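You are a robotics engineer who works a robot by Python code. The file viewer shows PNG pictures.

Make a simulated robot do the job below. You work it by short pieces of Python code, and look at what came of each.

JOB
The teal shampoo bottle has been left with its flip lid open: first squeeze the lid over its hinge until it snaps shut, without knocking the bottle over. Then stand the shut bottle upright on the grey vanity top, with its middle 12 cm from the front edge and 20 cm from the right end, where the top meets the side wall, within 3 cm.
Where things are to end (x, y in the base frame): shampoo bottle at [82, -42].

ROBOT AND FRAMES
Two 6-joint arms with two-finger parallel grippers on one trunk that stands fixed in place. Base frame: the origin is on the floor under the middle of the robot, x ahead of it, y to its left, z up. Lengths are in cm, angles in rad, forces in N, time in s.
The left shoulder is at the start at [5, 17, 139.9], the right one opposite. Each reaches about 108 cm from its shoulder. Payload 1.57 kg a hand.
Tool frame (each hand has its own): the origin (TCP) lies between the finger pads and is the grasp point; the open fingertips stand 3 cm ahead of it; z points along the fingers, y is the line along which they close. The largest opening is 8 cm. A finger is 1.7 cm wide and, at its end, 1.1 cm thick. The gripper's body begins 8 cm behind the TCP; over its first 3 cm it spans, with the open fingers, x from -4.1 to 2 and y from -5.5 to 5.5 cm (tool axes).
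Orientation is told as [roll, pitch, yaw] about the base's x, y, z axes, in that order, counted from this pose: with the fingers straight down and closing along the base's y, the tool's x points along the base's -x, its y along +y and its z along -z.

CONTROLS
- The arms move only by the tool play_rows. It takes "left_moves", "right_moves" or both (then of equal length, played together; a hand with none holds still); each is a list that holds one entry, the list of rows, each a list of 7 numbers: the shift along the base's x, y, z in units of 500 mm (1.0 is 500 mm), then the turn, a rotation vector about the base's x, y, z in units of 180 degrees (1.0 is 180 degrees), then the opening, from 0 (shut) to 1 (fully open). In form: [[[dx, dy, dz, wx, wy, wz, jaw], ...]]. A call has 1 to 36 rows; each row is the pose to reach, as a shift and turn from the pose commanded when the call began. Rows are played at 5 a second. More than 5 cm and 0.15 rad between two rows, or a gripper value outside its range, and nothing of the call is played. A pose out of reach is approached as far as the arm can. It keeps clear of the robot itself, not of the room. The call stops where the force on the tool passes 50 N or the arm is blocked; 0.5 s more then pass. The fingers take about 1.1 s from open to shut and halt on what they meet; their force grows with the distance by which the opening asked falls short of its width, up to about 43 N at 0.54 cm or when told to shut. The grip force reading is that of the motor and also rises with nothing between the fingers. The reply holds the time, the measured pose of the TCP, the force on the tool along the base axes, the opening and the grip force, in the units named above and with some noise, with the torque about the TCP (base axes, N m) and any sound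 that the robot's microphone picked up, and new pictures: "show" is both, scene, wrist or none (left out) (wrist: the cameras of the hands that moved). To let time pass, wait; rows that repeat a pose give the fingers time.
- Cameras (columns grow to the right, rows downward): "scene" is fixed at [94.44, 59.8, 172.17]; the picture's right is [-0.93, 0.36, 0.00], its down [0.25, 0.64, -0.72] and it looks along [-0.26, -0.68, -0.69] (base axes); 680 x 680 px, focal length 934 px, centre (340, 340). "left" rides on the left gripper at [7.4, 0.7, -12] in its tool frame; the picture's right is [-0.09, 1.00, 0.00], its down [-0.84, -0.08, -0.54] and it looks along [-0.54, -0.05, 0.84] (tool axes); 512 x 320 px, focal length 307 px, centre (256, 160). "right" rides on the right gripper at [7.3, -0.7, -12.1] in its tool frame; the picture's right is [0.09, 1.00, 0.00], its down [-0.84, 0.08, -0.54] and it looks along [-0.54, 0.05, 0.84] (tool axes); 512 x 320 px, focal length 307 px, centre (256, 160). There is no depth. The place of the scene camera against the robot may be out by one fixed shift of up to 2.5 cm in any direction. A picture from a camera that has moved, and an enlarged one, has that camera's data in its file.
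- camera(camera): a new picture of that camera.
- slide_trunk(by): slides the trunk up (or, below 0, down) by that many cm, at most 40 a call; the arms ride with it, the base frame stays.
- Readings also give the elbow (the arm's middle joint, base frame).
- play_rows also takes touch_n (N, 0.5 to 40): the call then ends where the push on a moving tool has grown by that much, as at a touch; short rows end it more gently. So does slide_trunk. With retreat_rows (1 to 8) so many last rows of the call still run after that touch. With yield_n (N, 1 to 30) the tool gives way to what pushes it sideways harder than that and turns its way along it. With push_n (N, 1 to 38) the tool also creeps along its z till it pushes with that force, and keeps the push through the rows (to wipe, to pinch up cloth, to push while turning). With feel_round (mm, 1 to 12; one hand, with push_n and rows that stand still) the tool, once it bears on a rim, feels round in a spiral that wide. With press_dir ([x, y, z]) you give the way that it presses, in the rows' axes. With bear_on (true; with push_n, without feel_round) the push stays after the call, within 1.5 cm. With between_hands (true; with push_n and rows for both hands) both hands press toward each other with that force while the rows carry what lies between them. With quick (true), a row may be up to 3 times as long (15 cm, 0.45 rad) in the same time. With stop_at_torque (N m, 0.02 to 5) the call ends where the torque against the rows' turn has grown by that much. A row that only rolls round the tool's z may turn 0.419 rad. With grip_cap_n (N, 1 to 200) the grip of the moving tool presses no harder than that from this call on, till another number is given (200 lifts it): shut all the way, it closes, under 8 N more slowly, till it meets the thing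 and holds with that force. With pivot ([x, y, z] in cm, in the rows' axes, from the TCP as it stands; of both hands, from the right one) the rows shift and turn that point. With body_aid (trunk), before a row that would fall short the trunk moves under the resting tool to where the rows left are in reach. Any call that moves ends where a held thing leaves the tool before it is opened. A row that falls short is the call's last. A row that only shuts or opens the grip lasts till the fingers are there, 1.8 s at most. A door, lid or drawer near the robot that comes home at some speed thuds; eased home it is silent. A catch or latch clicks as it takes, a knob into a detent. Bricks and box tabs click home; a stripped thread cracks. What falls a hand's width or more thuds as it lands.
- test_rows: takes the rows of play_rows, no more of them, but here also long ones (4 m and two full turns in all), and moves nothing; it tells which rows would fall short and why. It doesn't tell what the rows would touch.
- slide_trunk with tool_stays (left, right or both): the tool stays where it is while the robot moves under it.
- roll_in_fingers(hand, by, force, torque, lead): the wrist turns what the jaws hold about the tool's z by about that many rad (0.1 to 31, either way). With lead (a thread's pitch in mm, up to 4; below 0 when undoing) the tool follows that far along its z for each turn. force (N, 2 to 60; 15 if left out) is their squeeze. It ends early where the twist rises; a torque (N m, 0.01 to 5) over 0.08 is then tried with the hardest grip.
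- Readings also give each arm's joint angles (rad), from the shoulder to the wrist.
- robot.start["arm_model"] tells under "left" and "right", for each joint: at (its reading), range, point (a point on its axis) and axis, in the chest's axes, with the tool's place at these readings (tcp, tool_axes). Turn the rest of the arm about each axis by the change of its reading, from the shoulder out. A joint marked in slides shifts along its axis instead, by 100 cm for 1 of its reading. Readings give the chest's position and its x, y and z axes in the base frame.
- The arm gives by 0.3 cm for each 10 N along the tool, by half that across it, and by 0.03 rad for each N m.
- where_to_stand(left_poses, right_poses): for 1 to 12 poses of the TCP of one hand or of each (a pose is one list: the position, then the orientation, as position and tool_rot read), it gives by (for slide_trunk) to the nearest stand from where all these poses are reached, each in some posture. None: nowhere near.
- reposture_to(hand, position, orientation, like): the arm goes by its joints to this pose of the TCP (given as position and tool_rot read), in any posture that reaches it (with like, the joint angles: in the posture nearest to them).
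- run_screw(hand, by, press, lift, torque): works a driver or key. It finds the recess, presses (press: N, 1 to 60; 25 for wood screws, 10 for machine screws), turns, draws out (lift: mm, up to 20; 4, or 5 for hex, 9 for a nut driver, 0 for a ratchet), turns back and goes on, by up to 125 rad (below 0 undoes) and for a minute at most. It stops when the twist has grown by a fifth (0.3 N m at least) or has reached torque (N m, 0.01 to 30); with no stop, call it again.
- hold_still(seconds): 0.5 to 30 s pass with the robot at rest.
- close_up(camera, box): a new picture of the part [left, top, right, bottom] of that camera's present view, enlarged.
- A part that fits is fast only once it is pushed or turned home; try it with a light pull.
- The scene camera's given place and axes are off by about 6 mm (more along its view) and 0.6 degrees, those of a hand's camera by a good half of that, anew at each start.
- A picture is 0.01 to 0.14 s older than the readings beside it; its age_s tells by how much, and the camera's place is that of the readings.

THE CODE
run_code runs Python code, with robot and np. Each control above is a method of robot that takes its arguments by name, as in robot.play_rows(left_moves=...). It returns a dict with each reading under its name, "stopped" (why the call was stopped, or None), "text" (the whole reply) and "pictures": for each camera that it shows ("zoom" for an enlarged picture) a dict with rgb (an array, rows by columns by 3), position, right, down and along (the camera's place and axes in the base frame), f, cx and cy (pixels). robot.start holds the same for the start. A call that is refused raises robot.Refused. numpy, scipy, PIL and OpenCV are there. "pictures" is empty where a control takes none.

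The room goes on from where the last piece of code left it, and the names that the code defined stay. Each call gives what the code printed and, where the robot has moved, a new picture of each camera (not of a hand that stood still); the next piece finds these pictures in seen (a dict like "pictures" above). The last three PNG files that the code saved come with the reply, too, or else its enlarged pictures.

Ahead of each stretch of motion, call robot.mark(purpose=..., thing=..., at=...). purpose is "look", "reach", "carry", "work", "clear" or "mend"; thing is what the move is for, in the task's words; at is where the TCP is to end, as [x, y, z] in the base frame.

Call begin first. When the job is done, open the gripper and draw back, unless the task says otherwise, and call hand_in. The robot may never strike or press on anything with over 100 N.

Request:
begin()

```text
The code runs in /workdir/runs/start0.
time: 0.0
left_position: [66.42, 30.0, 117.78]
left_tool_rot: [0.0, 0.001, -0.001]
left_contact_force: [-0.3, 0.6, 0.3]
left_ft_torque: [-0.01, 0.0, -0.02]
left_grip_width: 7.98
left_gripper_force: 0.1
left_joint angles: [0.208, 0.0, 0.098, 0.129, 0.0, -1.571, -0.208]
left_elbow: [56.62, 28.1, 140.24]
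right_position: [64.35, -37.21, 117.74]
right_tool_rot: [0.002, 0.002, 0.0]
right_contact_force: [0.5, -0.5, -1.4]
right_ft_torque: [0.0, 0.02, 0.01]
right_grip_width: 8.0
right_gripper_force: 0.0
right_joint angles: [0.328, 0.0, 0.098, 0.129, 0.0, -1.571, -0.328]
right_elbow: [54.77, -34.11, 139.85]
trunk travel left (down, up): [-90.4, 6.6]
chest position: [0.1, 0.06, 139.85]
chest axes: [[1.0, 0.0, -0.0006], [0.0, 1.0, 0.0001], [0.0006, -0.0001, 1.0]]
at 0 s; pictures: scene, right, left
```

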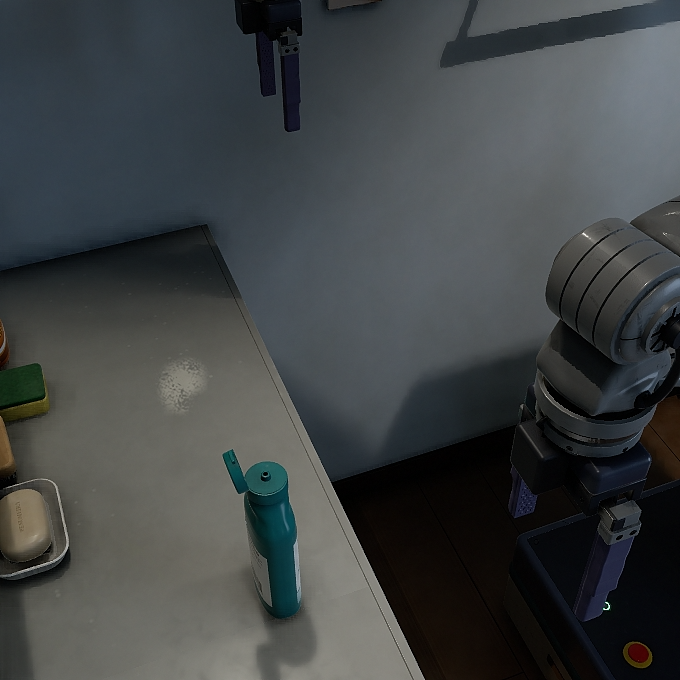

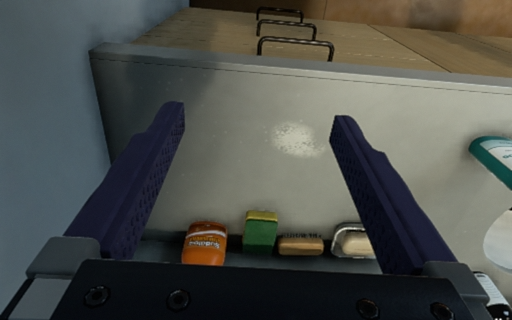

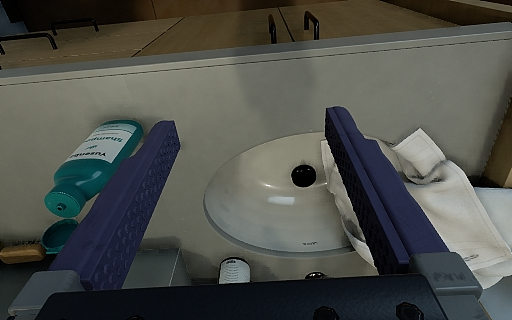

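```python
import numpy as np, json
from PIL import Image
print(robot.start.keys())
for k,v in robot.start['pictures'].items():
    print(k,{a:b for a,b in v.items() if a!='rgb'})
print(robot.start['arm_model'])
z1=robot.close_up(camera='scene',box=[170,430,370,630])
z2=robot.close_up(camera='scene',box=[200,430,313,543])
z3=robot.close_up(camera='left',box=[10,110,170,270])
print(z1['text'])
for z in (z1,z2,z3):
    print({a:b for a,b in z['pictures']['zoom'].items() if a!='rgb'}, z['pictures']['zoom']['rgb'].shape)
```

```text
dict_keys(['stopped', 'text', 'time', 'left_position', 'left_tool_rot', 'left_contact_force', 'left_ft_torque', 'left_grip_width', 'left_gripper_force', 'left_joint angles', 'left_elbow', 'right_position', 'right_tool_rot', 'right_contact_force', 'right_ft_torque', 'right_grip_width', 'right_gripper_force', 'right_joint angles', 'right_elbow', 'trunk travel left (down, up)', 'chest position', 'chest axes', 'pictures', 'arm_model'])
scene {'position': array([ 94.44,  59.8 , 172.17]), 'right': array([-0.9318,  0.363 ,  0.    ]), 'down': array([ 0.25  ,  0.6417, -0.725 ]), 'along': array([-0.2632, -0.6756, -0.6887]), 'f': 934.1, 'cx': 340.0, 'cy': 340.0, 'age_s': 0.117}
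right {'position': array([ 57.2 , -37.94, 129.79]), 'right': array([-9.240e-02,  9.957e-01,  1.000e-04]), 'down': array([0.8372, 0.0777, 0.5413]), 'along': array([ 0.539 ,  0.0501, -0.8408]), 'f': 306.7, 'cx': 256.0, 'cy': 160.0, 'age_s': 0.1}
left {'position': array([ 59.12,  30.64, 129.96]), 'right': array([ 9.210e-02,  9.958e-01, -6.000e-04]), 'down': array([ 0.8366, -0.077 ,  0.5425]), 'along': array([ 0.5402, -0.0504, -0.84  ]), 'f': 306.7, 'cx': 256.0, 'cy': 160.0, 'age_s': 0.103}
{'left': {'at': [0.20822, 0.0, 0.09721, 0.12985, -0.00035, -1.57062, -0.20804], 'range': [[-1.8675, 1.8675], [0.0, 0.0], [0.0, 0.24435], [0.0, 0.24435], [-2.86234, 2.86234], [-2.00713, 2.00713], [-3.00197, 3.00197]], 'point': [[4.93, 17.01, -10.93], [4.92, 17.01, 0.07], [41.83, 24.81, 0.09], [56.49, 27.91, 0.1], [56.49, 27.91, 0.1], [66.27, 29.97, 0.1], [66.28, 29.98, -6.4]], 'axis': [[-0.0006, 0.0001, 1.0], [0.0, 0.0, 0.0], [0.9784, 0.2067, 0.0005], [0.9784, 0.2067, 0.0005], [-0.9784, -0.2067, -0.0005], [0.2067, -0.9784, -0.0001], [-0.0007, -0.0002, 1.0]], 'slides': [False, False, True, True, False, False, False], 'tcp': [66.29, 29.98, -21.9], 'tool_axes': [[-1.0, -0.0002, -0.0007], [-0.0002, 1.0, 0.0002], [0.0007, 0.0002, -1.0]]}, 'right': {'at': [0.32847, 0.0, 0.09844, 0.12863, 0.0, -1.5708, -0.32847], 'range': [[-1.8675, 1.8675], [0.0, 0.0], [0.0, 0.24435], [0.0, 0.24435], [-2.86234, 2.86234], [-2.00713, 2.00713], [-3.00197, 3.00197]], 'point': [[4.93, -16.99, -10.93], [4.92, -16.99, 0.07], [40.75, -29.19, 0.09], [54.81, -33.99, 0.1], [54.81, -33.99, 0.1], [64.27, -37.21, 0.11], [64.28, -37.21, -6.39]], 'axis': [[0.0006, -0.0001, -1.0], [0.0, 0.0, 0.0], [0.9466, -0.3226, 0.0006], [0.9466, -0.3226, 0.0006], [0.9466, -0.3226, 0.0006], [-0.3226, -0.9465, 0.0], [0.0005, -0.0002, -1.0]], 'slides':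 [False, False, True, True, False, False, False], 'tcp': [64.28, -37.22, -21.89], 'tool_axes': [[-1.0, 0.0, -0.0005], [0.0, 1.0, -0.0002], [0.0005, -0.0002, -1.0]]}}
3.40 times; it has an f, cx and cy of its own
{'position': array([ 94.44,  59.8 , 172.17]), 'right': array([-0.9318,  0.363 ,  0.    ]), 'down': array([ 0.25  ,  0.6417, -0.725 ]), 'along': array([-0.2632, -0.6756, -0.6887]), 'f': 3176.1, 'cx': 578.0, 'cy': -306.0, 'age_s': 0.117} (680, 680, 3)
{'position': array([ 94.44,  59.8 , 172.17]), 'right': array([-0.9318,  0.363 ,  0.    ]), 'down': array([ 0.25  ,  0.6417, -0.725 ]), 'along': array([-0.2632, -0.6756, -0.6887]), 'f': 5621.4, 'cx': 842.5, 'cy': -541.6, 'age_s': 0.117} (680, 680, 3)
{'position': array([ 59.12,  30.64, 129.96]), 'right': array([ 9.210e-02,  9.958e-01, -6.000e-04]), 'down': array([ 0.8366, -0.077 ,  0.5425]), 'along': array([ 0.5402, -0.0504, -0.84  ]), 'f': 613.5, 'cx': 512.0, 'cy': 100.0, 'age_s': 0.103} (320, 512, 3)
at 0 s; pictures: 002_zoom.png, 003_zoom.png, 004_zoom.png
```

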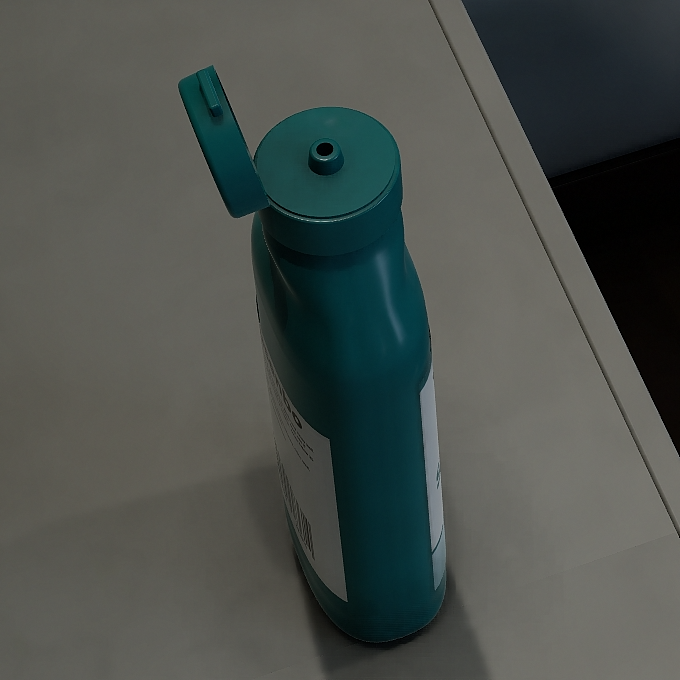

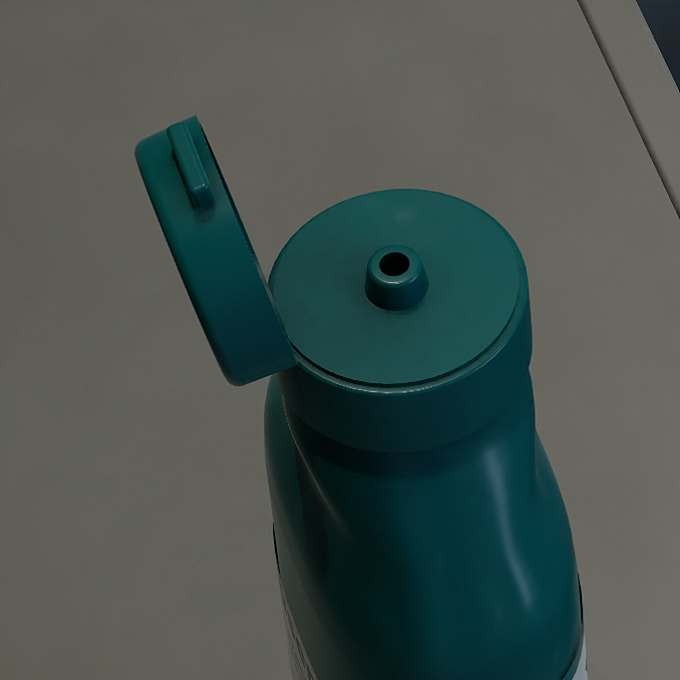

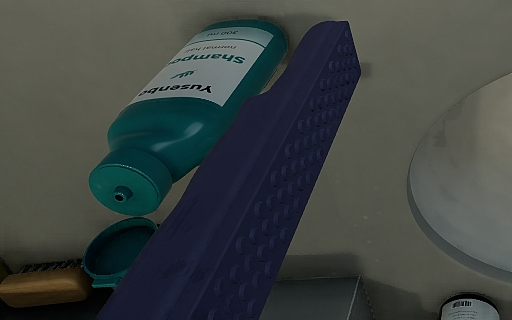

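```python
def ray(p,u,v):
    d=p['along']+p['right']*(u-p['cx'])/p['f']+p['down']*(v-p['cy'])/p['f']
    return np.array(p['position']),d/np.linalg.norm(d)
def tri(*rays):
    A=np.zeros((3,3));b=np.zeros(3)
    for o,d in rays:
        M=np.eye(3)-np.outer(d,d);A+=M;b+=M@o
    x=np.linalg.solve(A,b)
    return x,[np.linalg.norm(np.cross(x-o,d)) for o,d in rays]
def onz(p,u,v,z):
    o,d=ray(p,u,v);return o+d*(z-o[2])/d[2]
def proj(p,x):
    x=np.array(x)-p['position'];w=x@p['along']
    return np.stack([p['cx']+p['f']*(x@p['right'])/w,p['cy']+p['f']*(x@p['down'])/w],-1)
def save(p,name,s=1,g=1.0):
    a=p['rgb'].astype(float)/255
    a=np.clip(a**g,0,1)*255
    im=Image.fromarray(a.astype(np.uint8));im=im.resize((int(im.width*s),int(im.height*s)),Image.LANCZOS);im.save(name)
Z1,Z2,Z3=[z['pictures']['zoom'] for z in (z1,z2,z3)]
print(tri(ray(Z2,394,263),ray(Z3,119.5,197)))
Z4=robot.close_up(camera='left',box=[20,185,140,260])['pictures']['zoom']
Z5=robot.close_up(camera='left',box=[50,105,170,180])['pictures']['zoom']
Z6=robot.close_up(camera='right',box=[400,120,512,200])['pictures']['zoom']
save(Z4,'a.png',2,0.6);save(Z5,'b.png',2,0.6);save(Z6,'c.png',2,0.6)
```

```text
(array([ 81.00298205,   5.93410667, 102.94376843]), [np.float64(0.27275679544734277), np.float64(0.2727567954473429)])
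at 0 s; pictures: a.png, b.png, c.png
```

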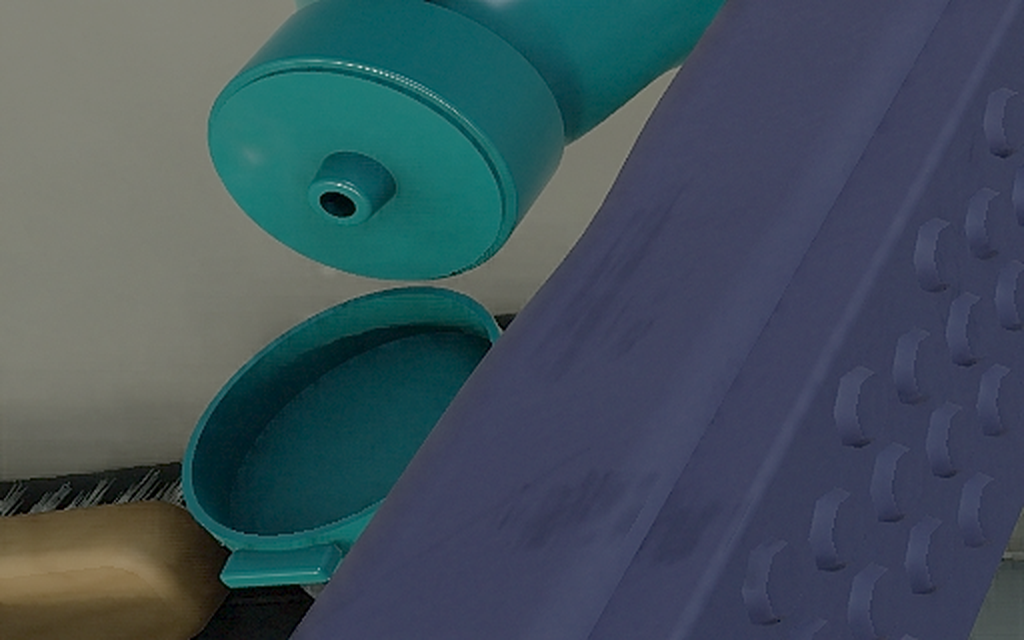

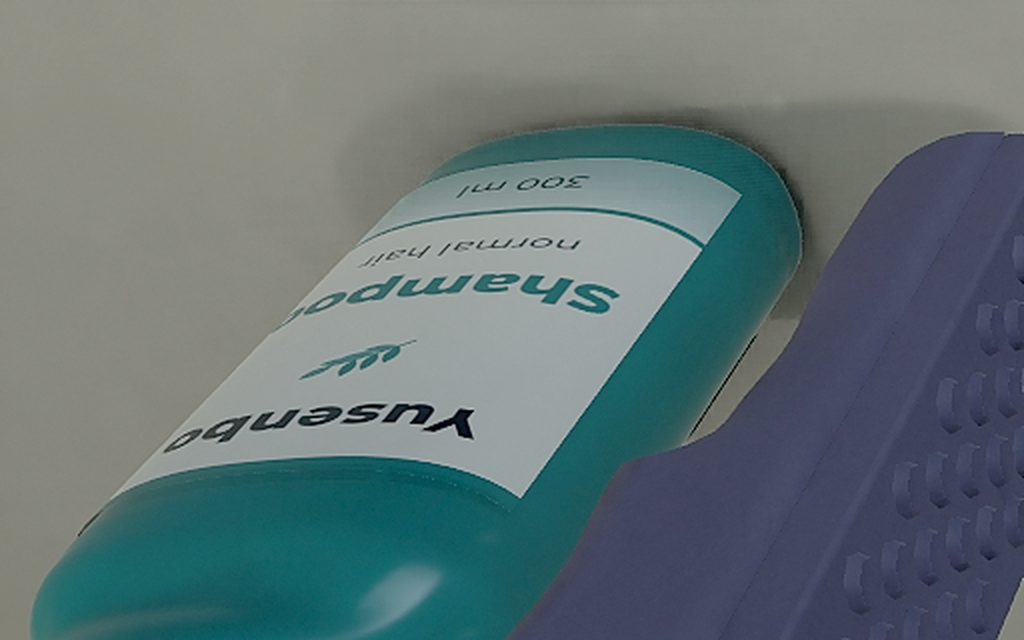

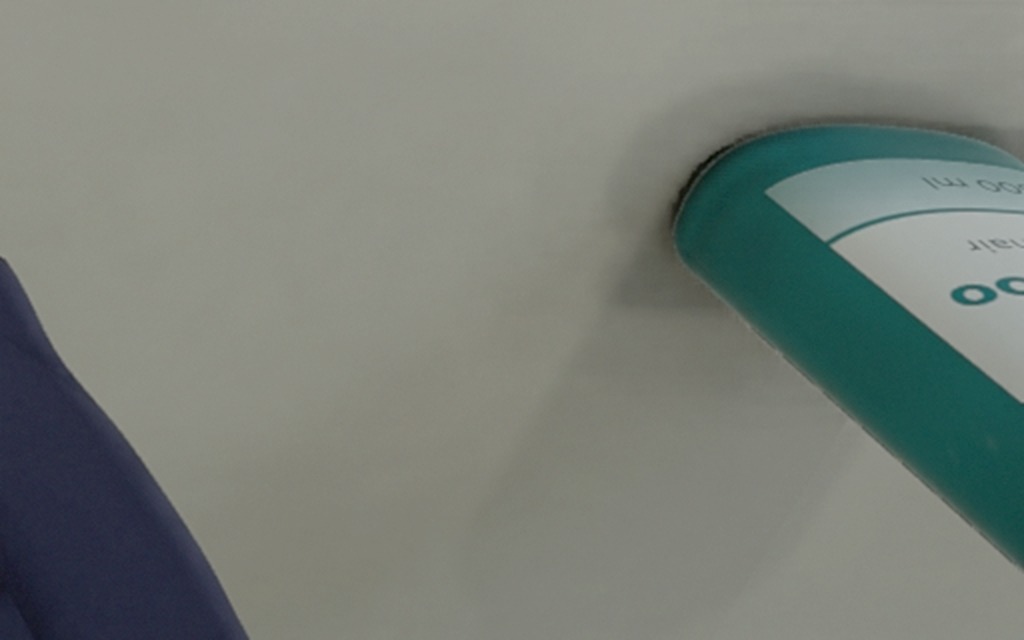

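```python
S=robot.start['pictures']['scene'];L0=robot.start['pictures']['left'];R0=robot.start['pictures']['right']
print('ml',tri(ray(Z5,462/2,192/2),ray(Z6,929/2,183/2)))
print('r',tri(ray(Z5,362/2,264/2),ray(Z6,972/2,246/2)))
print('corner',tri(ray(S,206,224),ray(R0,89,51)))
print('spout',tri(ray(Z2,394,263),ray(Z4,337/2,204/2)))
Z7=robot.close_up(camera='scene',box=[225,30,338,143])['pictures']['zoom']
Z8=robot.close_up(camera='scene',box=[490,460,660,630])['pictures']['zoom']
Z9=robot.close_up(camera='scene',box=[150,190,263,303])['pictures']['zoom']
from PIL import ImageDraw
def draw(p,name,pts=(),lines=(),s=1,g=0.6):
    a=(np.clip((p['rgb']/255.)**g,0,1)*255).astype(np.uint8)
    im=Image.fromarray(a);im=im.resize((int(im.width*s),int(im.height*s)),Image.LANCZOS);d=ImageDraw.Draw(im)
    for x in pts:
        u,v=proj(p,x)*s;d.ellipse([u-2,v-2,u+2,v+2],fill='red')
    for l in lines:
        d.line([tuple(q) for q in proj(p,l)*s],fill='yellow')
    im.save(name)
def tips(c):
    return [np.array(c)+[dx,dy,-3] for dx in(-.85,.85) for dy in(-5.1,-4,4,5.1)]
draw(Z7,'a.png',tips(robot.start['right_position']));draw(Z8,'b.png',tips(robot.start['left_position']));draw(Z9,'c.png')
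```

```text
ml (array([78.68543529,  4.44223345, 85.88926109]), [np.float64(0.3417307451312289), np.float64(0.3417307451312103)])
r (array([78.77856815,  3.63688096, 88.39033768]), [np.float64(0.34893806777440983), np.float64(0.3489380677743755)])
corner (array([ 70.44733307, -61.70905894,  82.23841246]), [np.float64(0.20668981477356), np.float64(0.20668981477356418)])
spout (array([ 81.00905568,   5.95454681, 103.00009923]), [np.float64(0.2912242823295295), np.float64(0.2912242823295213)])
at 0 s; pictures: a.png, b.png, c.png
```

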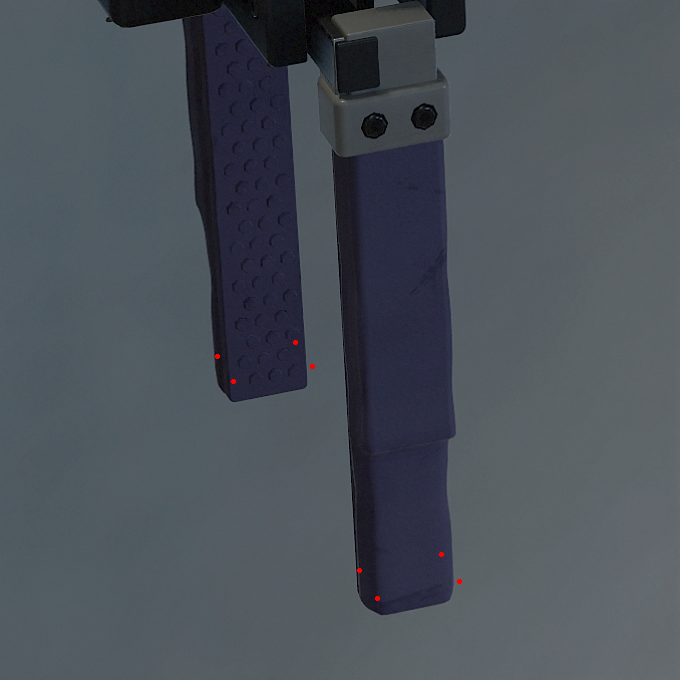

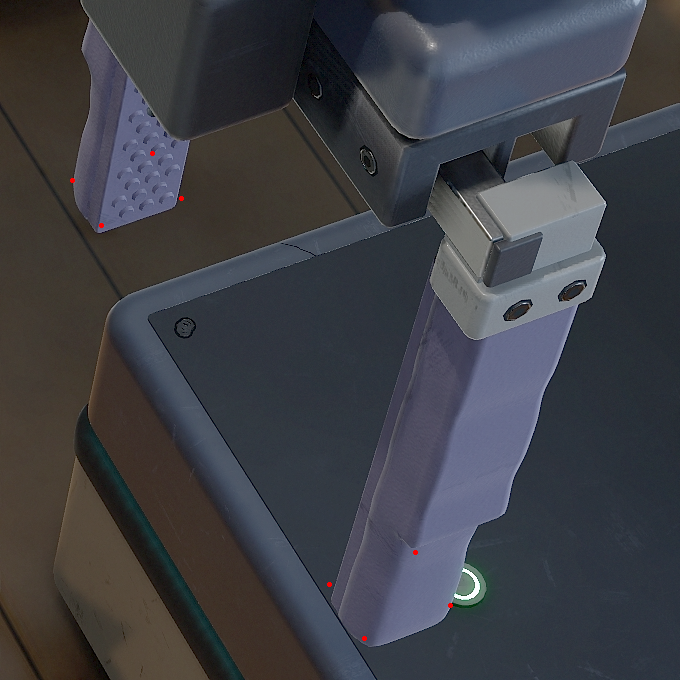

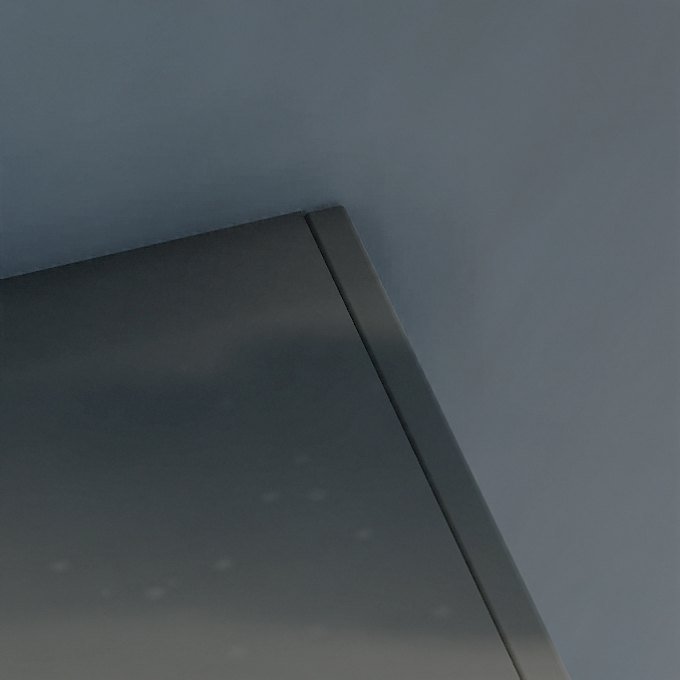

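```python
from scipy.optimize import least_squares
from scipy.spatial.transform import Rotation as Rot
# label corners (front label, +y side)
Z10=robot.close_up(camera='scene',box=[220,515,333,628])['pictures']['zoom']
draw(Z10,'a.png',s=1.5);draw(Z2,'b.png',s=1.5)
print('tab +y end',tri(ray(Z2,200,190),ray(Z4,326/2,577/2)))
print('tab -y end',tri(ray(Z2,175,127),ray(Z4,224/2,580/2)))
print('label top',tri(ray(Z1,421,392),ray(Z5,522/2,497/2)))
print('label bot',tri(ray(Z1,434,591),ray(Z5,742/2,195/2)))
print('label line',tri(ray(Z1,432,554),ray(Z5,702/2,245/2)))
for uv in [(270,285),(527,280),(400,189),(400,392)]: print(onz(Z2,*uv,102.3))
print(onz(S,182,385,82.5))
```

```text
tab +y end (array([ 84.01448853,   6.60668477, 106.87882509]), [np.float64(0.28780082172895), np.float64(0.2878008217289529)])
tab -y end (array([ 83.99815016,   5.23686739, 106.82604334]), [np.float64(0.3096701152186421), np.float64(0.3096701152186358)])
label top (array([79.78613855,  9.58550929, 95.68009239]), [np.float64(0.31752333217746775), np.float64(0.3175233321774638)])
label bot (array([79.81536934,  9.62358396, 85.15442881]), [np.float64(0.372811411214144), np.float64(0.3728114112141423)])
label line (array([79.79300852,  9.57910129, 87.20923736]), [np.float64(0.38367197377515455), np.float64(0.38367197377514844)])
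[ 82.88371989   5.48852608 102.3       ]
[ 79.10921049   6.85342957 102.3       ]
[ 80.39690471   4.40082485 102.3       ]
[ 81.63092019   8.19453397 102.3       ]
[ 82.84809393 -27.6964745   82.5       ]
at 0 s; pictures: a.png, b.png
```

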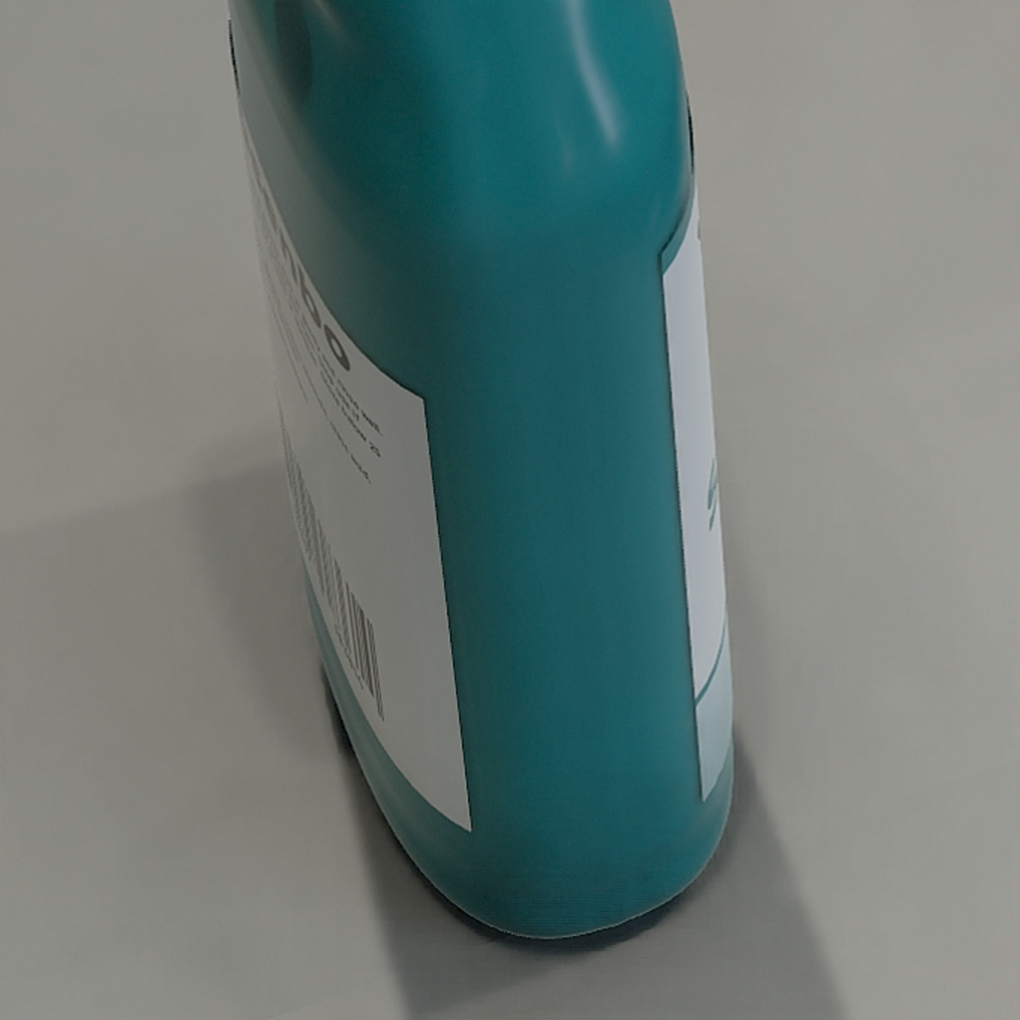

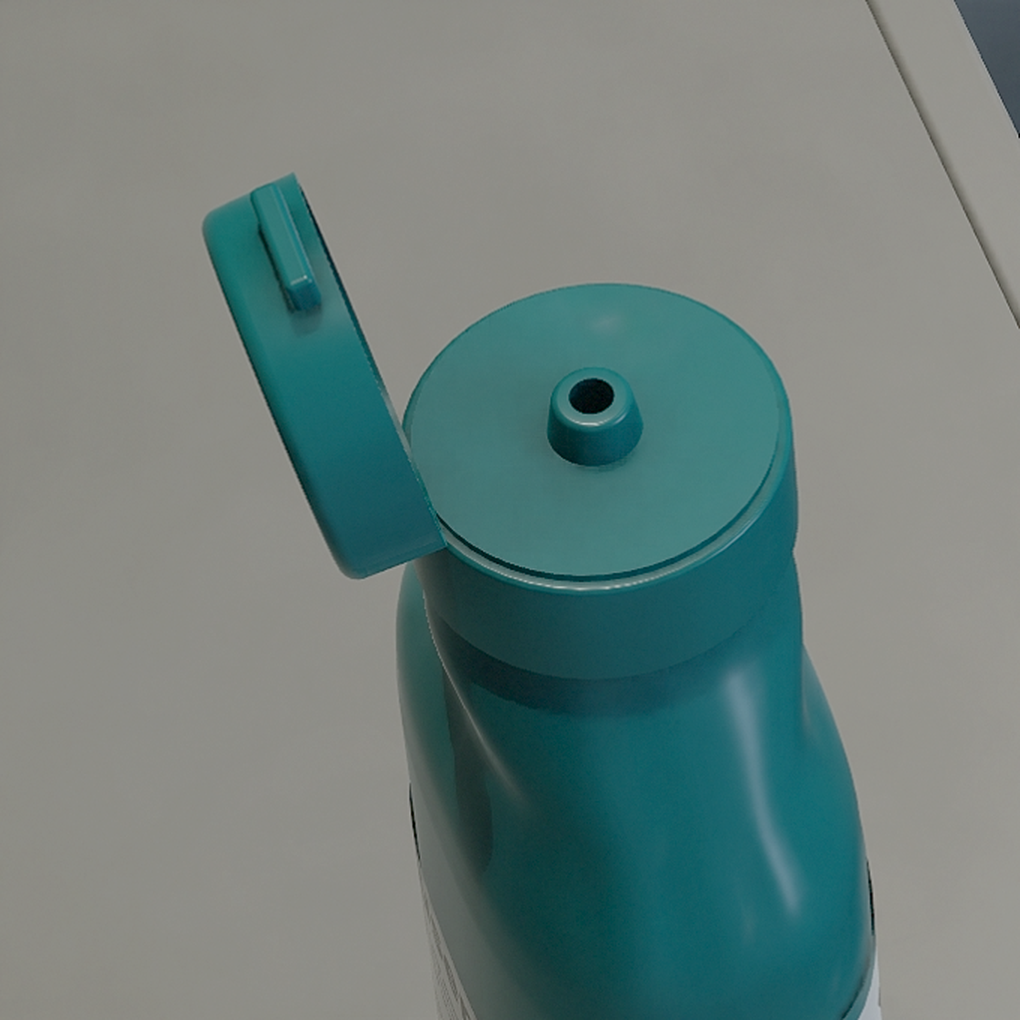

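```python
Z11=robot.close_up(camera='left',box=[120,150,392,320])['pictures']['zoom'];draw(Z11,'a.png',s=2)
Z12=robot.close_up(camera='right',box=[352,180,512,320])['pictures']['zoom'];draw(Z12,'b.png',s=2)
draw(S,'c.png',s=1.5,g=0.5)
R00=np.diag([-1.,1,-1])
def Rof(rpy): return Rot.from_euler('xyz',rpy).as_matrix()@R00
def rpy(R): return Rot.from_matrix(R@R00.T).as_euler('xyz')
def Rtool(psi,th):
    psi,th=np.radians([psi,th])
    z=np.array([np.cos(psi)*np.cos(th),np.sin(psi)*np.cos(th),-np.sin(th)])
    x=np.array([np.cos(psi)*np.sin(th),np.sin(psi)*np.sin(th),np.cos(th)])
    return np.stack([x,np.cross(z,x),z],1)
AM=robot.start['arm_model']
def fk(h,q):
    m=AM[h];T=np.eye(4)
    for i in range(7):
        d=q[i]-m['at'][i];a=np.array(m['axis'][i]);p=np.array(m['point'][i]);M=np.eye(4)
        if m['slides'][i]: M[:3,3]=a*d*100
        elif np.linalg.norm(a)>0:
            M[:3,:3]=Rot.from_rotvec(a/np.linalg.norm(a)*d).as_matrix();M[:3,3]=p-M[:3,:3]@p
        T=T@M
    return T[:3,:3]@m['tcp']+T[:3,3],T[:3,:3]@np.array(m['tool_axes']).T
def ik(h,p,R,H,q0):
    def full(x): return [x[0],0,x[1]/2,x[1]/2,x[2],x[3],x[4]]
    def f(x):
        pp,RR=fk(h,full(x));return np.r_[pp+[0.1,0.06,H]-p,20*Rot.from_matrix(RR@R.T).as_rotvec()]
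    s=least_squares(f,[q0[0],q0[2]+q0[3],q0[4],q0[5],q0[6]]);return np.round(full(s.x),3),s.cost
H=105.9
for h,p,R in [('right',[81,6,94.2],Rtool(90,32)),('left',[87.5,8,105.9],Rtool(-90,0)),('right',[82,-42,94.2],Rtool(15,32))]:
    for q5,q7 in [(1,-2),(-1,2),(1,2),(-1,-2)]:
        print(h,ik(h,np.array(p),R,H,[0,0,.15,.15,q5,-1.5,q7]))
print(robot.where_to_stand(left_poses=[[87.5,8,105.9,*rpy(Rtool(-90,0))]],right_poses=[[81,6,94.2,*rpy(Rtool(90,32))]])['text'])
print(robot.test_rows(left_moves=[[[0,0,-d/50,0,0,0,1] for d in (2,4,6,10,20)]],right_moves=[[[0,0,-d/50,0,0,0,1] for d in (2,4,6,10,20)]])['text'])
```

```text
right (array([-0.057,  0.   ,  0.181,  0.181,  1.008, -1.523, -4.682]), np.float64(0.007752983319196014))
right (array([-0.057,  0.   ,  0.181,  0.181,  1.008, -1.523,  1.602]), np.float64(0.00775298331919642))
right (array([-0.057,  0.   ,  0.181,  0.181,  1.008, -1.523,  1.602]), np.float64(0.007752983319195801))
right (array([-0.057,  0.   ,  0.181,  0.181, -2.134,  1.523, -1.54 ]), np.float64(0.006307604308799325))
left (array([ 0.156,  0.   ,  0.217,  0.217,  1.568, -1.726, -4.712]), np.float64(0.0030321252090769147))
left (array([ 0.156,  0.   ,  0.217,  0.217,  1.568, -1.726,  1.571]), np.float64(0.0030321252090766675))
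left (array([ 0.156,  0.   ,  0.217,  0.217,  1.568, -1.726,  1.571]), np.float64(0.0030321252090758943))
left (array([ 0.155,  0.   ,  0.217,  0.217, -1.574,  1.726, -1.571]), np.float64(0.0031786143781235864))
right (array([ 0.469,  0.   ,  0.131,  0.131,  0.813, -0.89 , -4.175]), np.float64(0.007341654223998536))
right (array([ 0.469,  0.   ,  0.131,  0.131,  0.813, -0.89 ,  2.108]), np.float64(0.00734165422399649))
right (array([ 0.469,  0.   ,  0.131,  0.131,  0.813, -0.89 ,  2.108]), np.float64(0.007341654223998127))
right (array([ 0.469,  0.   ,  0.131,  0.131,  0.813, -0.89 , -4.175]), np.float64(0.007341654223997734))
solution.py:74: UserWarning: Gimbal lock detected. Setting third angle to zero since it is not possible to uniquely determine all angles.
by: None
left hand would fall short: row 1, 2, 3, 4, 5 (row 1: the arm can't take that pose from this posture; short by 2.0 cm and 0.0 rad; the last pose is in reach with the trunk moved by -20.0 cm; with body_aid the robot looks for a place from which the rows are in reach)
right hand would fall short: row 1, 2, 3, 4, 5 (row 1: the arm can't take that pose from this posture; short by 2.0 cm and 0.0 rad; the last pose is in reach with the trunk moved by -20.0 cm; with body_aid the robot looks for a place from which the rows are in reach)
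at 0 s; pictures: scene, a.png, b.png, c.png
```

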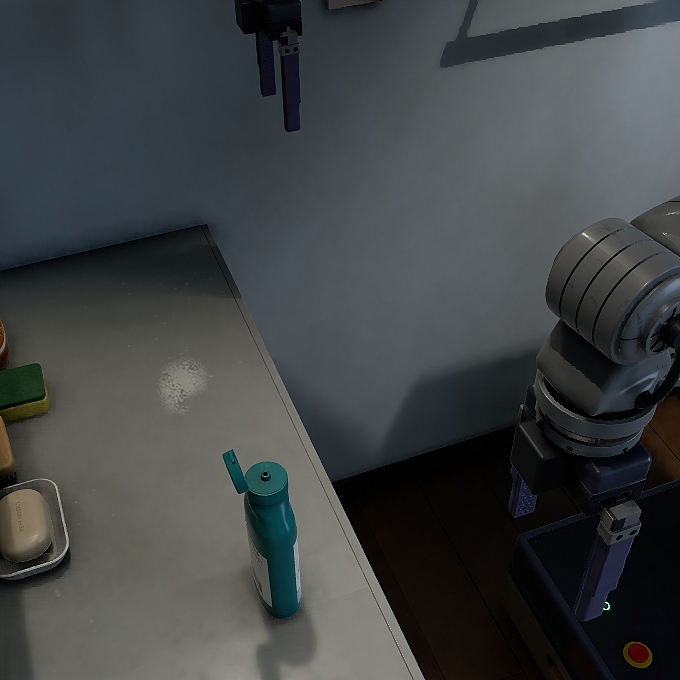

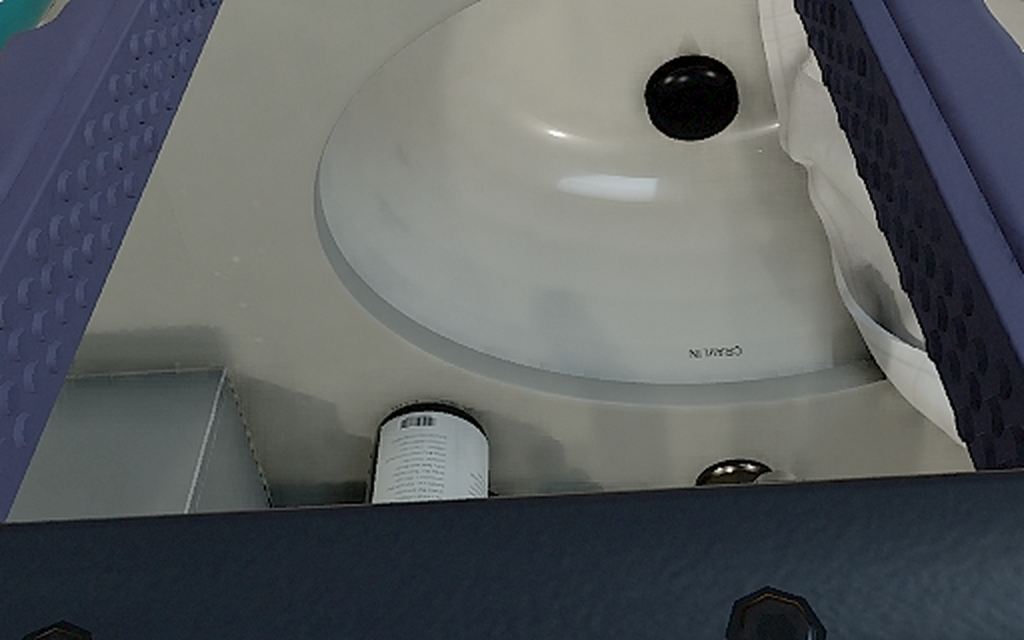

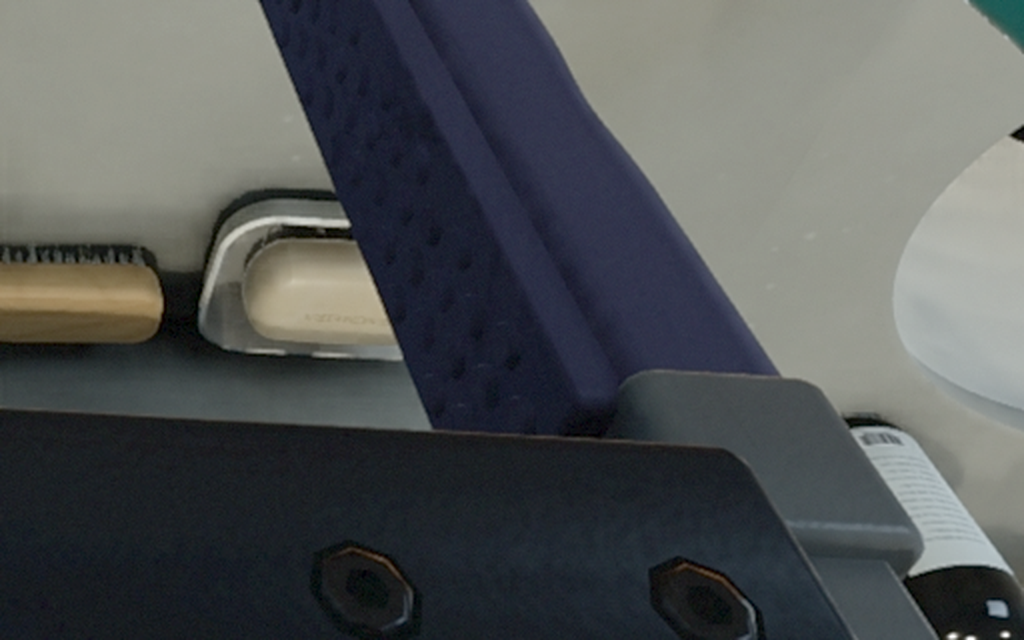

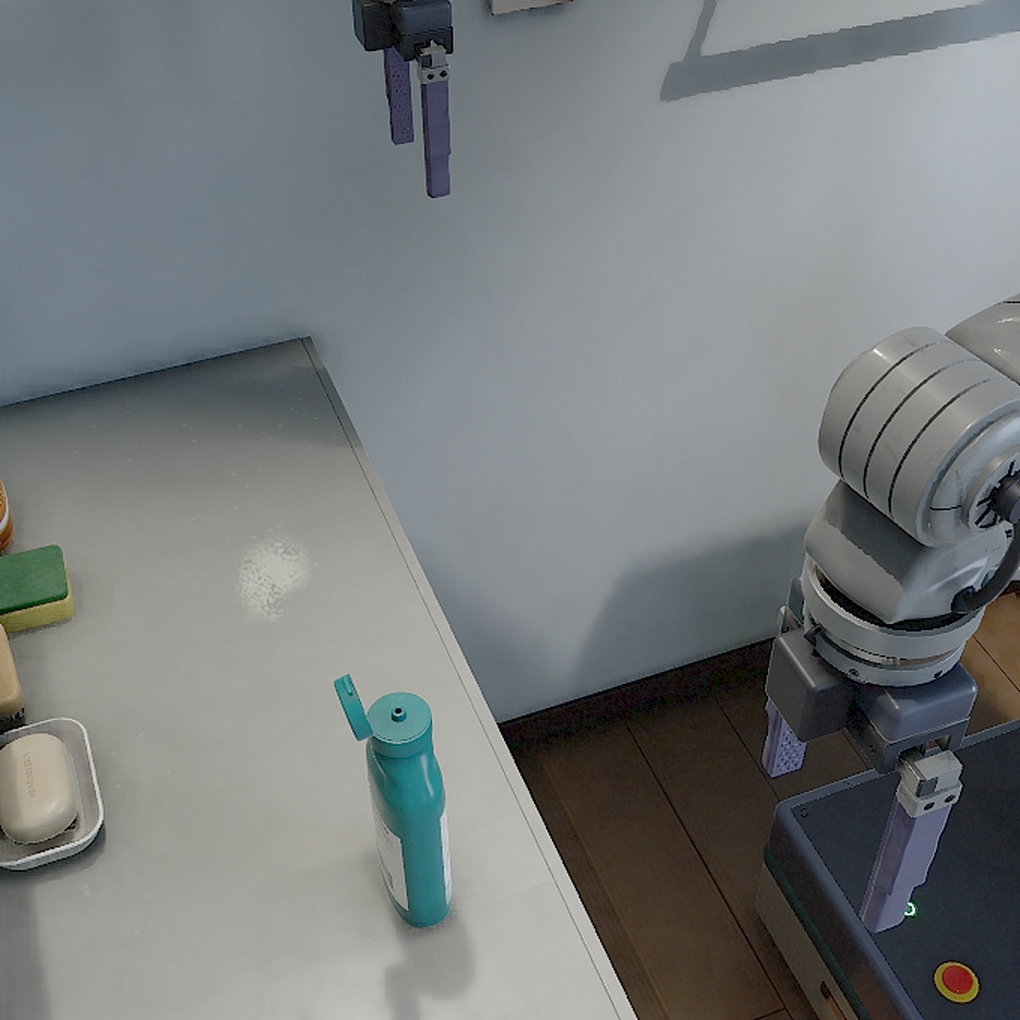

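```python
import warnings;warnings.filterwarnings('ignore')
print(robot.where_to_stand(left_poses=[[87.5,8,105.9-22*np.sin(np.radians(3)),*rpy(Rtool(-90,3))]])['text'])
print(robot.where_to_stand(right_poses=[[81,6,94.2,*rpy(Rtool(90,32))]])['text'])
print(robot.where_to_stand(right_poses=[[82,-42,94.2,*rpy(Rtool(15,32))]])['text'])
for yl in (8,12,20):
  print(yl,robot.where_to_stand(left_poses=[[81,yl,105.86-22*np.sin(np.radians(3)),*rpy(Rtool(-90,3))]],right_poses=[[81,6,94.2,*rpy(Rtool(90,32))]])['text'])
from scipy.spatial.transform import Slerp
LW=22.0
st=robot.start
cmd={h:(np.array(st[h+'_position']),R00.copy()) for h in('left','right')}
def rows_from(h,poses,jaws):
    p0,R0_=cmd[h]
    return [[*((np.array(p)-p0)/50),*(Rot.from_matrix(R@R0_.T).as_rotvec()/np.pi),float(j)] for (p,R),j in zip(poses,jaws)]
def ease(n):
    t=np.arange(1,n+1)/n;return 0.4*t+0.6*(3*t**2-2*t**3)
def path(h,xy,R1,n):
    p0,R0_=cmd[h];Hh=p0[2]-LW*R0_[2,2]
    sl=Slerp([0,1],Rot.from_matrix([R0_,R1]));out=[]
    for s in ease(n):
        R=sl(min(s,1)).as_matrix();p=np.r_[p0[:2]*(1-s)+np.array(xy)*s,Hh+LW*R[2,2]];out.append((p,R))
    return out
n=19
PL=path('left',[87.5,15],Rtool(-90,0),n);PR=path('right',[81,-5],Rtool(90,32),n)
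rl=rows_from('left',PL,np.clip(1-ease(n)*1.3,0,1));rr=rows_from('right',PR,[1]*n)
print(robot.test_rows(left_moves=[rl],right_moves=[rr])['text'])
for P in(PL,PR): print(np.round([p-LW*R[:,2] for p,R in P[::3]],1))
```

```text
by: None
by: None
by: None
8 by: None
12 by: None
20 by: None
left hand would fall short: row 7, 8, 9, 10, 11, 12, 13, 14, 15, 16, 17, 18, 19 (row 7: the arm would meet the robot's body; short by 1.1 cm and 0.07 rad; another posture of the arm reaches the last pose; with body_aid the robot looks for a place from which the rows are in reach)
[[ 67.6  30.3 139.8]
 [ 73.3  32.1 139.8]
 [ 79.8  34.9 139.8]
 [ 85.   37.5 139.8]
 [ 87.5  38.8 139.8]
 [ 87.9  38.2 139.8]
 [ 87.5  37.  139.8]]
[[ 65.2 -36.8 139.7]
 [ 69.2 -35.2 139.7]
 [ 74.  -33.3 139.7]
 [ 77.9 -31.2 139.7]
 [ 80.1 -28.6 139.7]
 [ 80.9 -25.8 139.7]
 [ 81.  -23.7 139.7]]
at 0 s; pictures: scene
```

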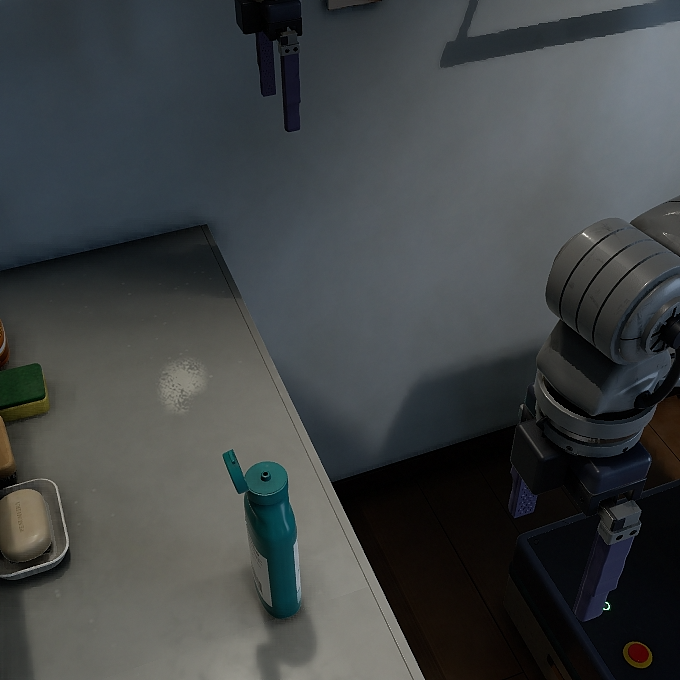

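```python
H0=139.85
def jpath(h,q0,q1,n,H):
    out=[];q0=np.array(q0);q1=np.array(q1)
    for s in ease(n):
        p,R=fk(h,q0+(q1-q0)*s);out.append((p+[0.1,0.06,H-0.15],R))
    return out
ql,_=ik('left',np.array([87.5,15,H0+.1]),Rtool(-90,0),H0,[0.2,0,.2,.2,1.5,-1.7,1.5])
qr,_=ik('right',np.array([81,-5,H0+.1-22*np.sin(np.radians(32))]),Rtool(90,32),H0,[0,0,.2,.2,1,-1.5,1.5])
print(ql,qr)
n=19
PL=jpath('left',st['left_joint angles'],ql,n,H0);PR=jpath('right',st['right_joint angles'],qr,n,H0)
rl=rows_from('left',PL,np.clip(1-ease(n)*1.3,0,1));rr=rows_from('right',PR,[1]*n)
print(robot.test_rows(left_moves=[rl],right_moves=[rr])['text'])
def chk(h,P):
    P=[cmd[h]]+P
    print(h,max(np.linalg.norm(a[0]-b[0]) for a,b in zip(P,P[1:])),max(Rot.from_matrix(a[1]@b[1].T).magnitude() for a,b in zip(P,P[1:])))
chk('left',PL);chk('right',PR)
print(PL[-1],PR[-1])
# both hands in their working places, at the present height
dz=H0-105.9
PL2=PL+[(np.array([86.5,8,139.8]),Rtool(-90,0)),(np.array([80.5,8,139.8-22*np.sin(np.radians(5))]),Rtool(-90,5))]
PR2=PR+[(np.array([81,6,PR[-1][0][2]]),Rtool(90,32))]*2
print(robot.test_rows(left_moves=[rows_from('left',PL2,[0]*21)],right_moves=[rows_from('right',PR2,[1]*21)])['text'])
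```

```text
[ 0.237  0.     0.224  0.224  1.57  -1.808  1.571] [ 0.088  0.     0.181  0.181  1.01  -1.646  1.524]
every row is in reach
left 2.5436152415631925 0.15448058832387385
right 2.6395464245324356 0.129923068906946
(array([ 87.45430202,  14.97791684, 139.80216241]), array([[-1.13195515e-04, -1.00000002e+00, -1.71735574e-04],
       [-5.82139552e-04,  1.71941488e-04, -1.00000008e+00],
       [ 1.00000009e+00, -1.13235413e-04, -5.82198987e-04]])) (array([ 80.91009241,  -4.97084439, 128.15708855]), array([[-5.29647238e-04,  9.99999805e-01, -3.86841339e-04],
       [ 5.30545215e-01,  6.08963448e-04,  8.47656583e-01],
       [ 8.47656620e-01,  2.43806852e-04, -5.30545434e-01]]))
every row is in reach
at 0 s; pictures: scene
```

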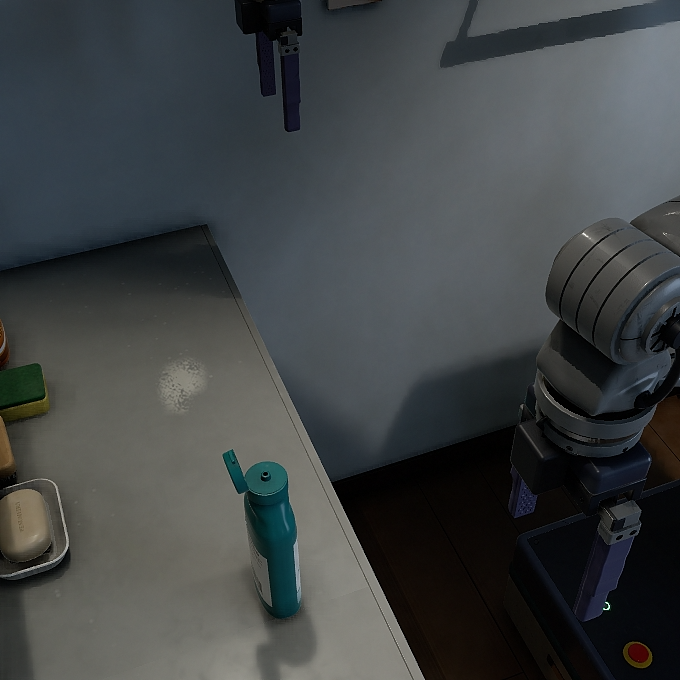

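```python
n=21
PL=jpath('left',st['left_joint angles'],ql,n,H0);PR=jpath('right',st['right_joint angles'],qr,n,H0)
rl=rows_from('left',PL,np.clip(1-ease(n)*1.3,0,1));rr=rows_from('right',PR,[1]*n)
chk('left',PL);chk('right',PR)
robot.mark(purpose='reach',thing='shampoo bottle',at=[81,-5,94.2])
r=robot.play_rows(left_moves=[rl],right_moves=[rr],show='both');print(r['text'])
cmd['left']=PL[-1];cmd['right']=PR[-1]
P1=r['pictures']
```

```text
left 2.3018112326669673 0.1398630390015573
right 2.3884915197135768 0.11756770518160228
time: 5.6
left_position: [87.64, 14.97, 139.71]
left_tool_rot: [1.338, 1.566, 2.909]
left_contact_force: [0.2, 0.2, -0.1]
left_ft_torque: [-0.01, 0.0, 0.02]
left_grip_width: 0.0
left_gripper_force: 31.3
left_joint angles: [0.237, 0.0, 0.209, 0.237, 1.569, -1.806, 1.573]
left_elbow: [77.52, 34.79, 140.1]
right_position: [81.05, -4.93, 128.15]
right_tool_rot: [-0.001, 1.013, -1.568]
right_contact_force: [0.4, 0.4, 0.7]
right_ft_torque: [0.04, -0.02, 0.04]
right_grip_width: 8.0
right_gripper_force: 0.1
right_joint angles: [0.087, 0.0, 0.168, 0.195, 1.012, -1.648, 1.522]
right_elbow: [70.96, -22.8, 139.98]
left joints allow a turn about the tool's z of: [4.538, -1.396]
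right joints allow a turn about the tool's z of: [1.396, -4.363]
trunk travel left (down, up): [-90.4, 6.6]
chest position: [0.15, 0.09, 139.87]
chest axes: [[1.0, 0.0, -0.001], [0.0, 1.0, -0.0002], [0.001, 0.0002, 1.0]]
at 6 s; pictures: scene, right, left
```

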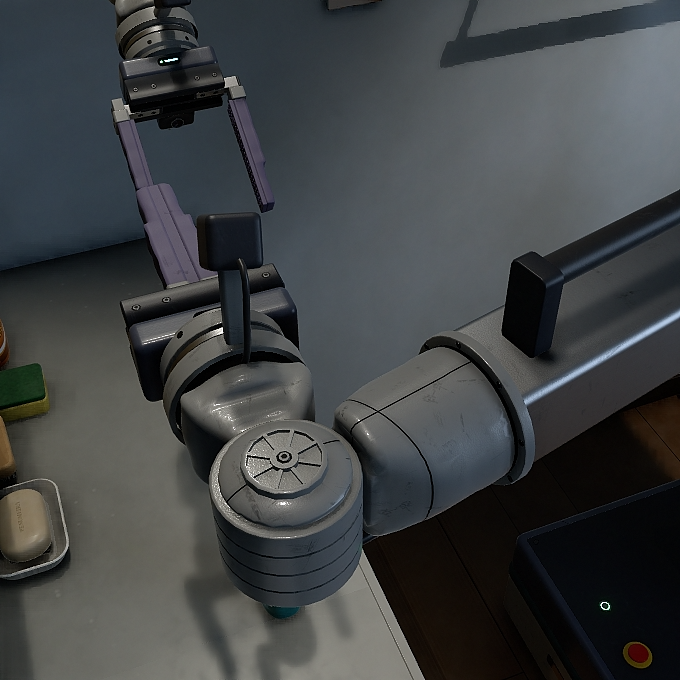

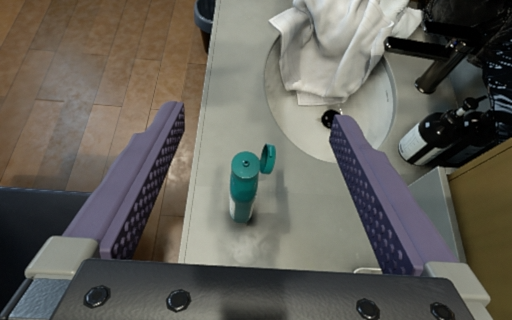

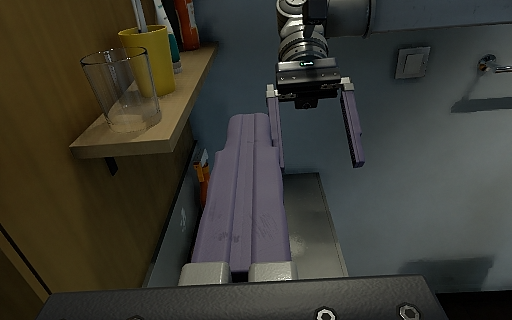

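```python
R1=seen['right'];L1=seen['left']
print('tap base',onz(R1,425,86,83));
for z in (95,100,105):print('spout',onz(R1,386,45,z))
print('wall foot',onz(R1,440,230,83), 'edge',onz(R1,182,250,83),onz(R1,215,10,83))
for x in(110,113):
    o,d=ray(L1,71,147);p=o+d*(x-o[0])/d[0];print(p,onz(L1,172,139,p[2]))
Y1=robot.close_up(camera='right',box=[212,135,297,188])['pictures']['zoom'];draw(Y1,'a.png',s=2)
Y2=robot.close_up(camera='right',box=[175,138,325,232])['pictures']['zoom'];draw(Y2,'b.png',s=2)
```

```text
tap base [124.25078341  39.89835597  83.        ]
spout [108.62358292  39.2568573   95.        ]
spout [105.53498772  33.72316751 100.        ]
spout [102.44639252  28.18947772 105.        ]
wall foot [120.44144653   3.94418468  83.        ] edge [70.98481883 -2.98988668 83.        ] [70.21744014 59.20787435 83.        ]
[110.          -3.92788398 131.11003119] [ 98.03610549  -3.9447614  131.11003119]
[113.          -7.91982742 129.02702615] [ 99.4843682   -7.93889388 129.02702615]
at 6 s; pictures: a.png, b.png
```

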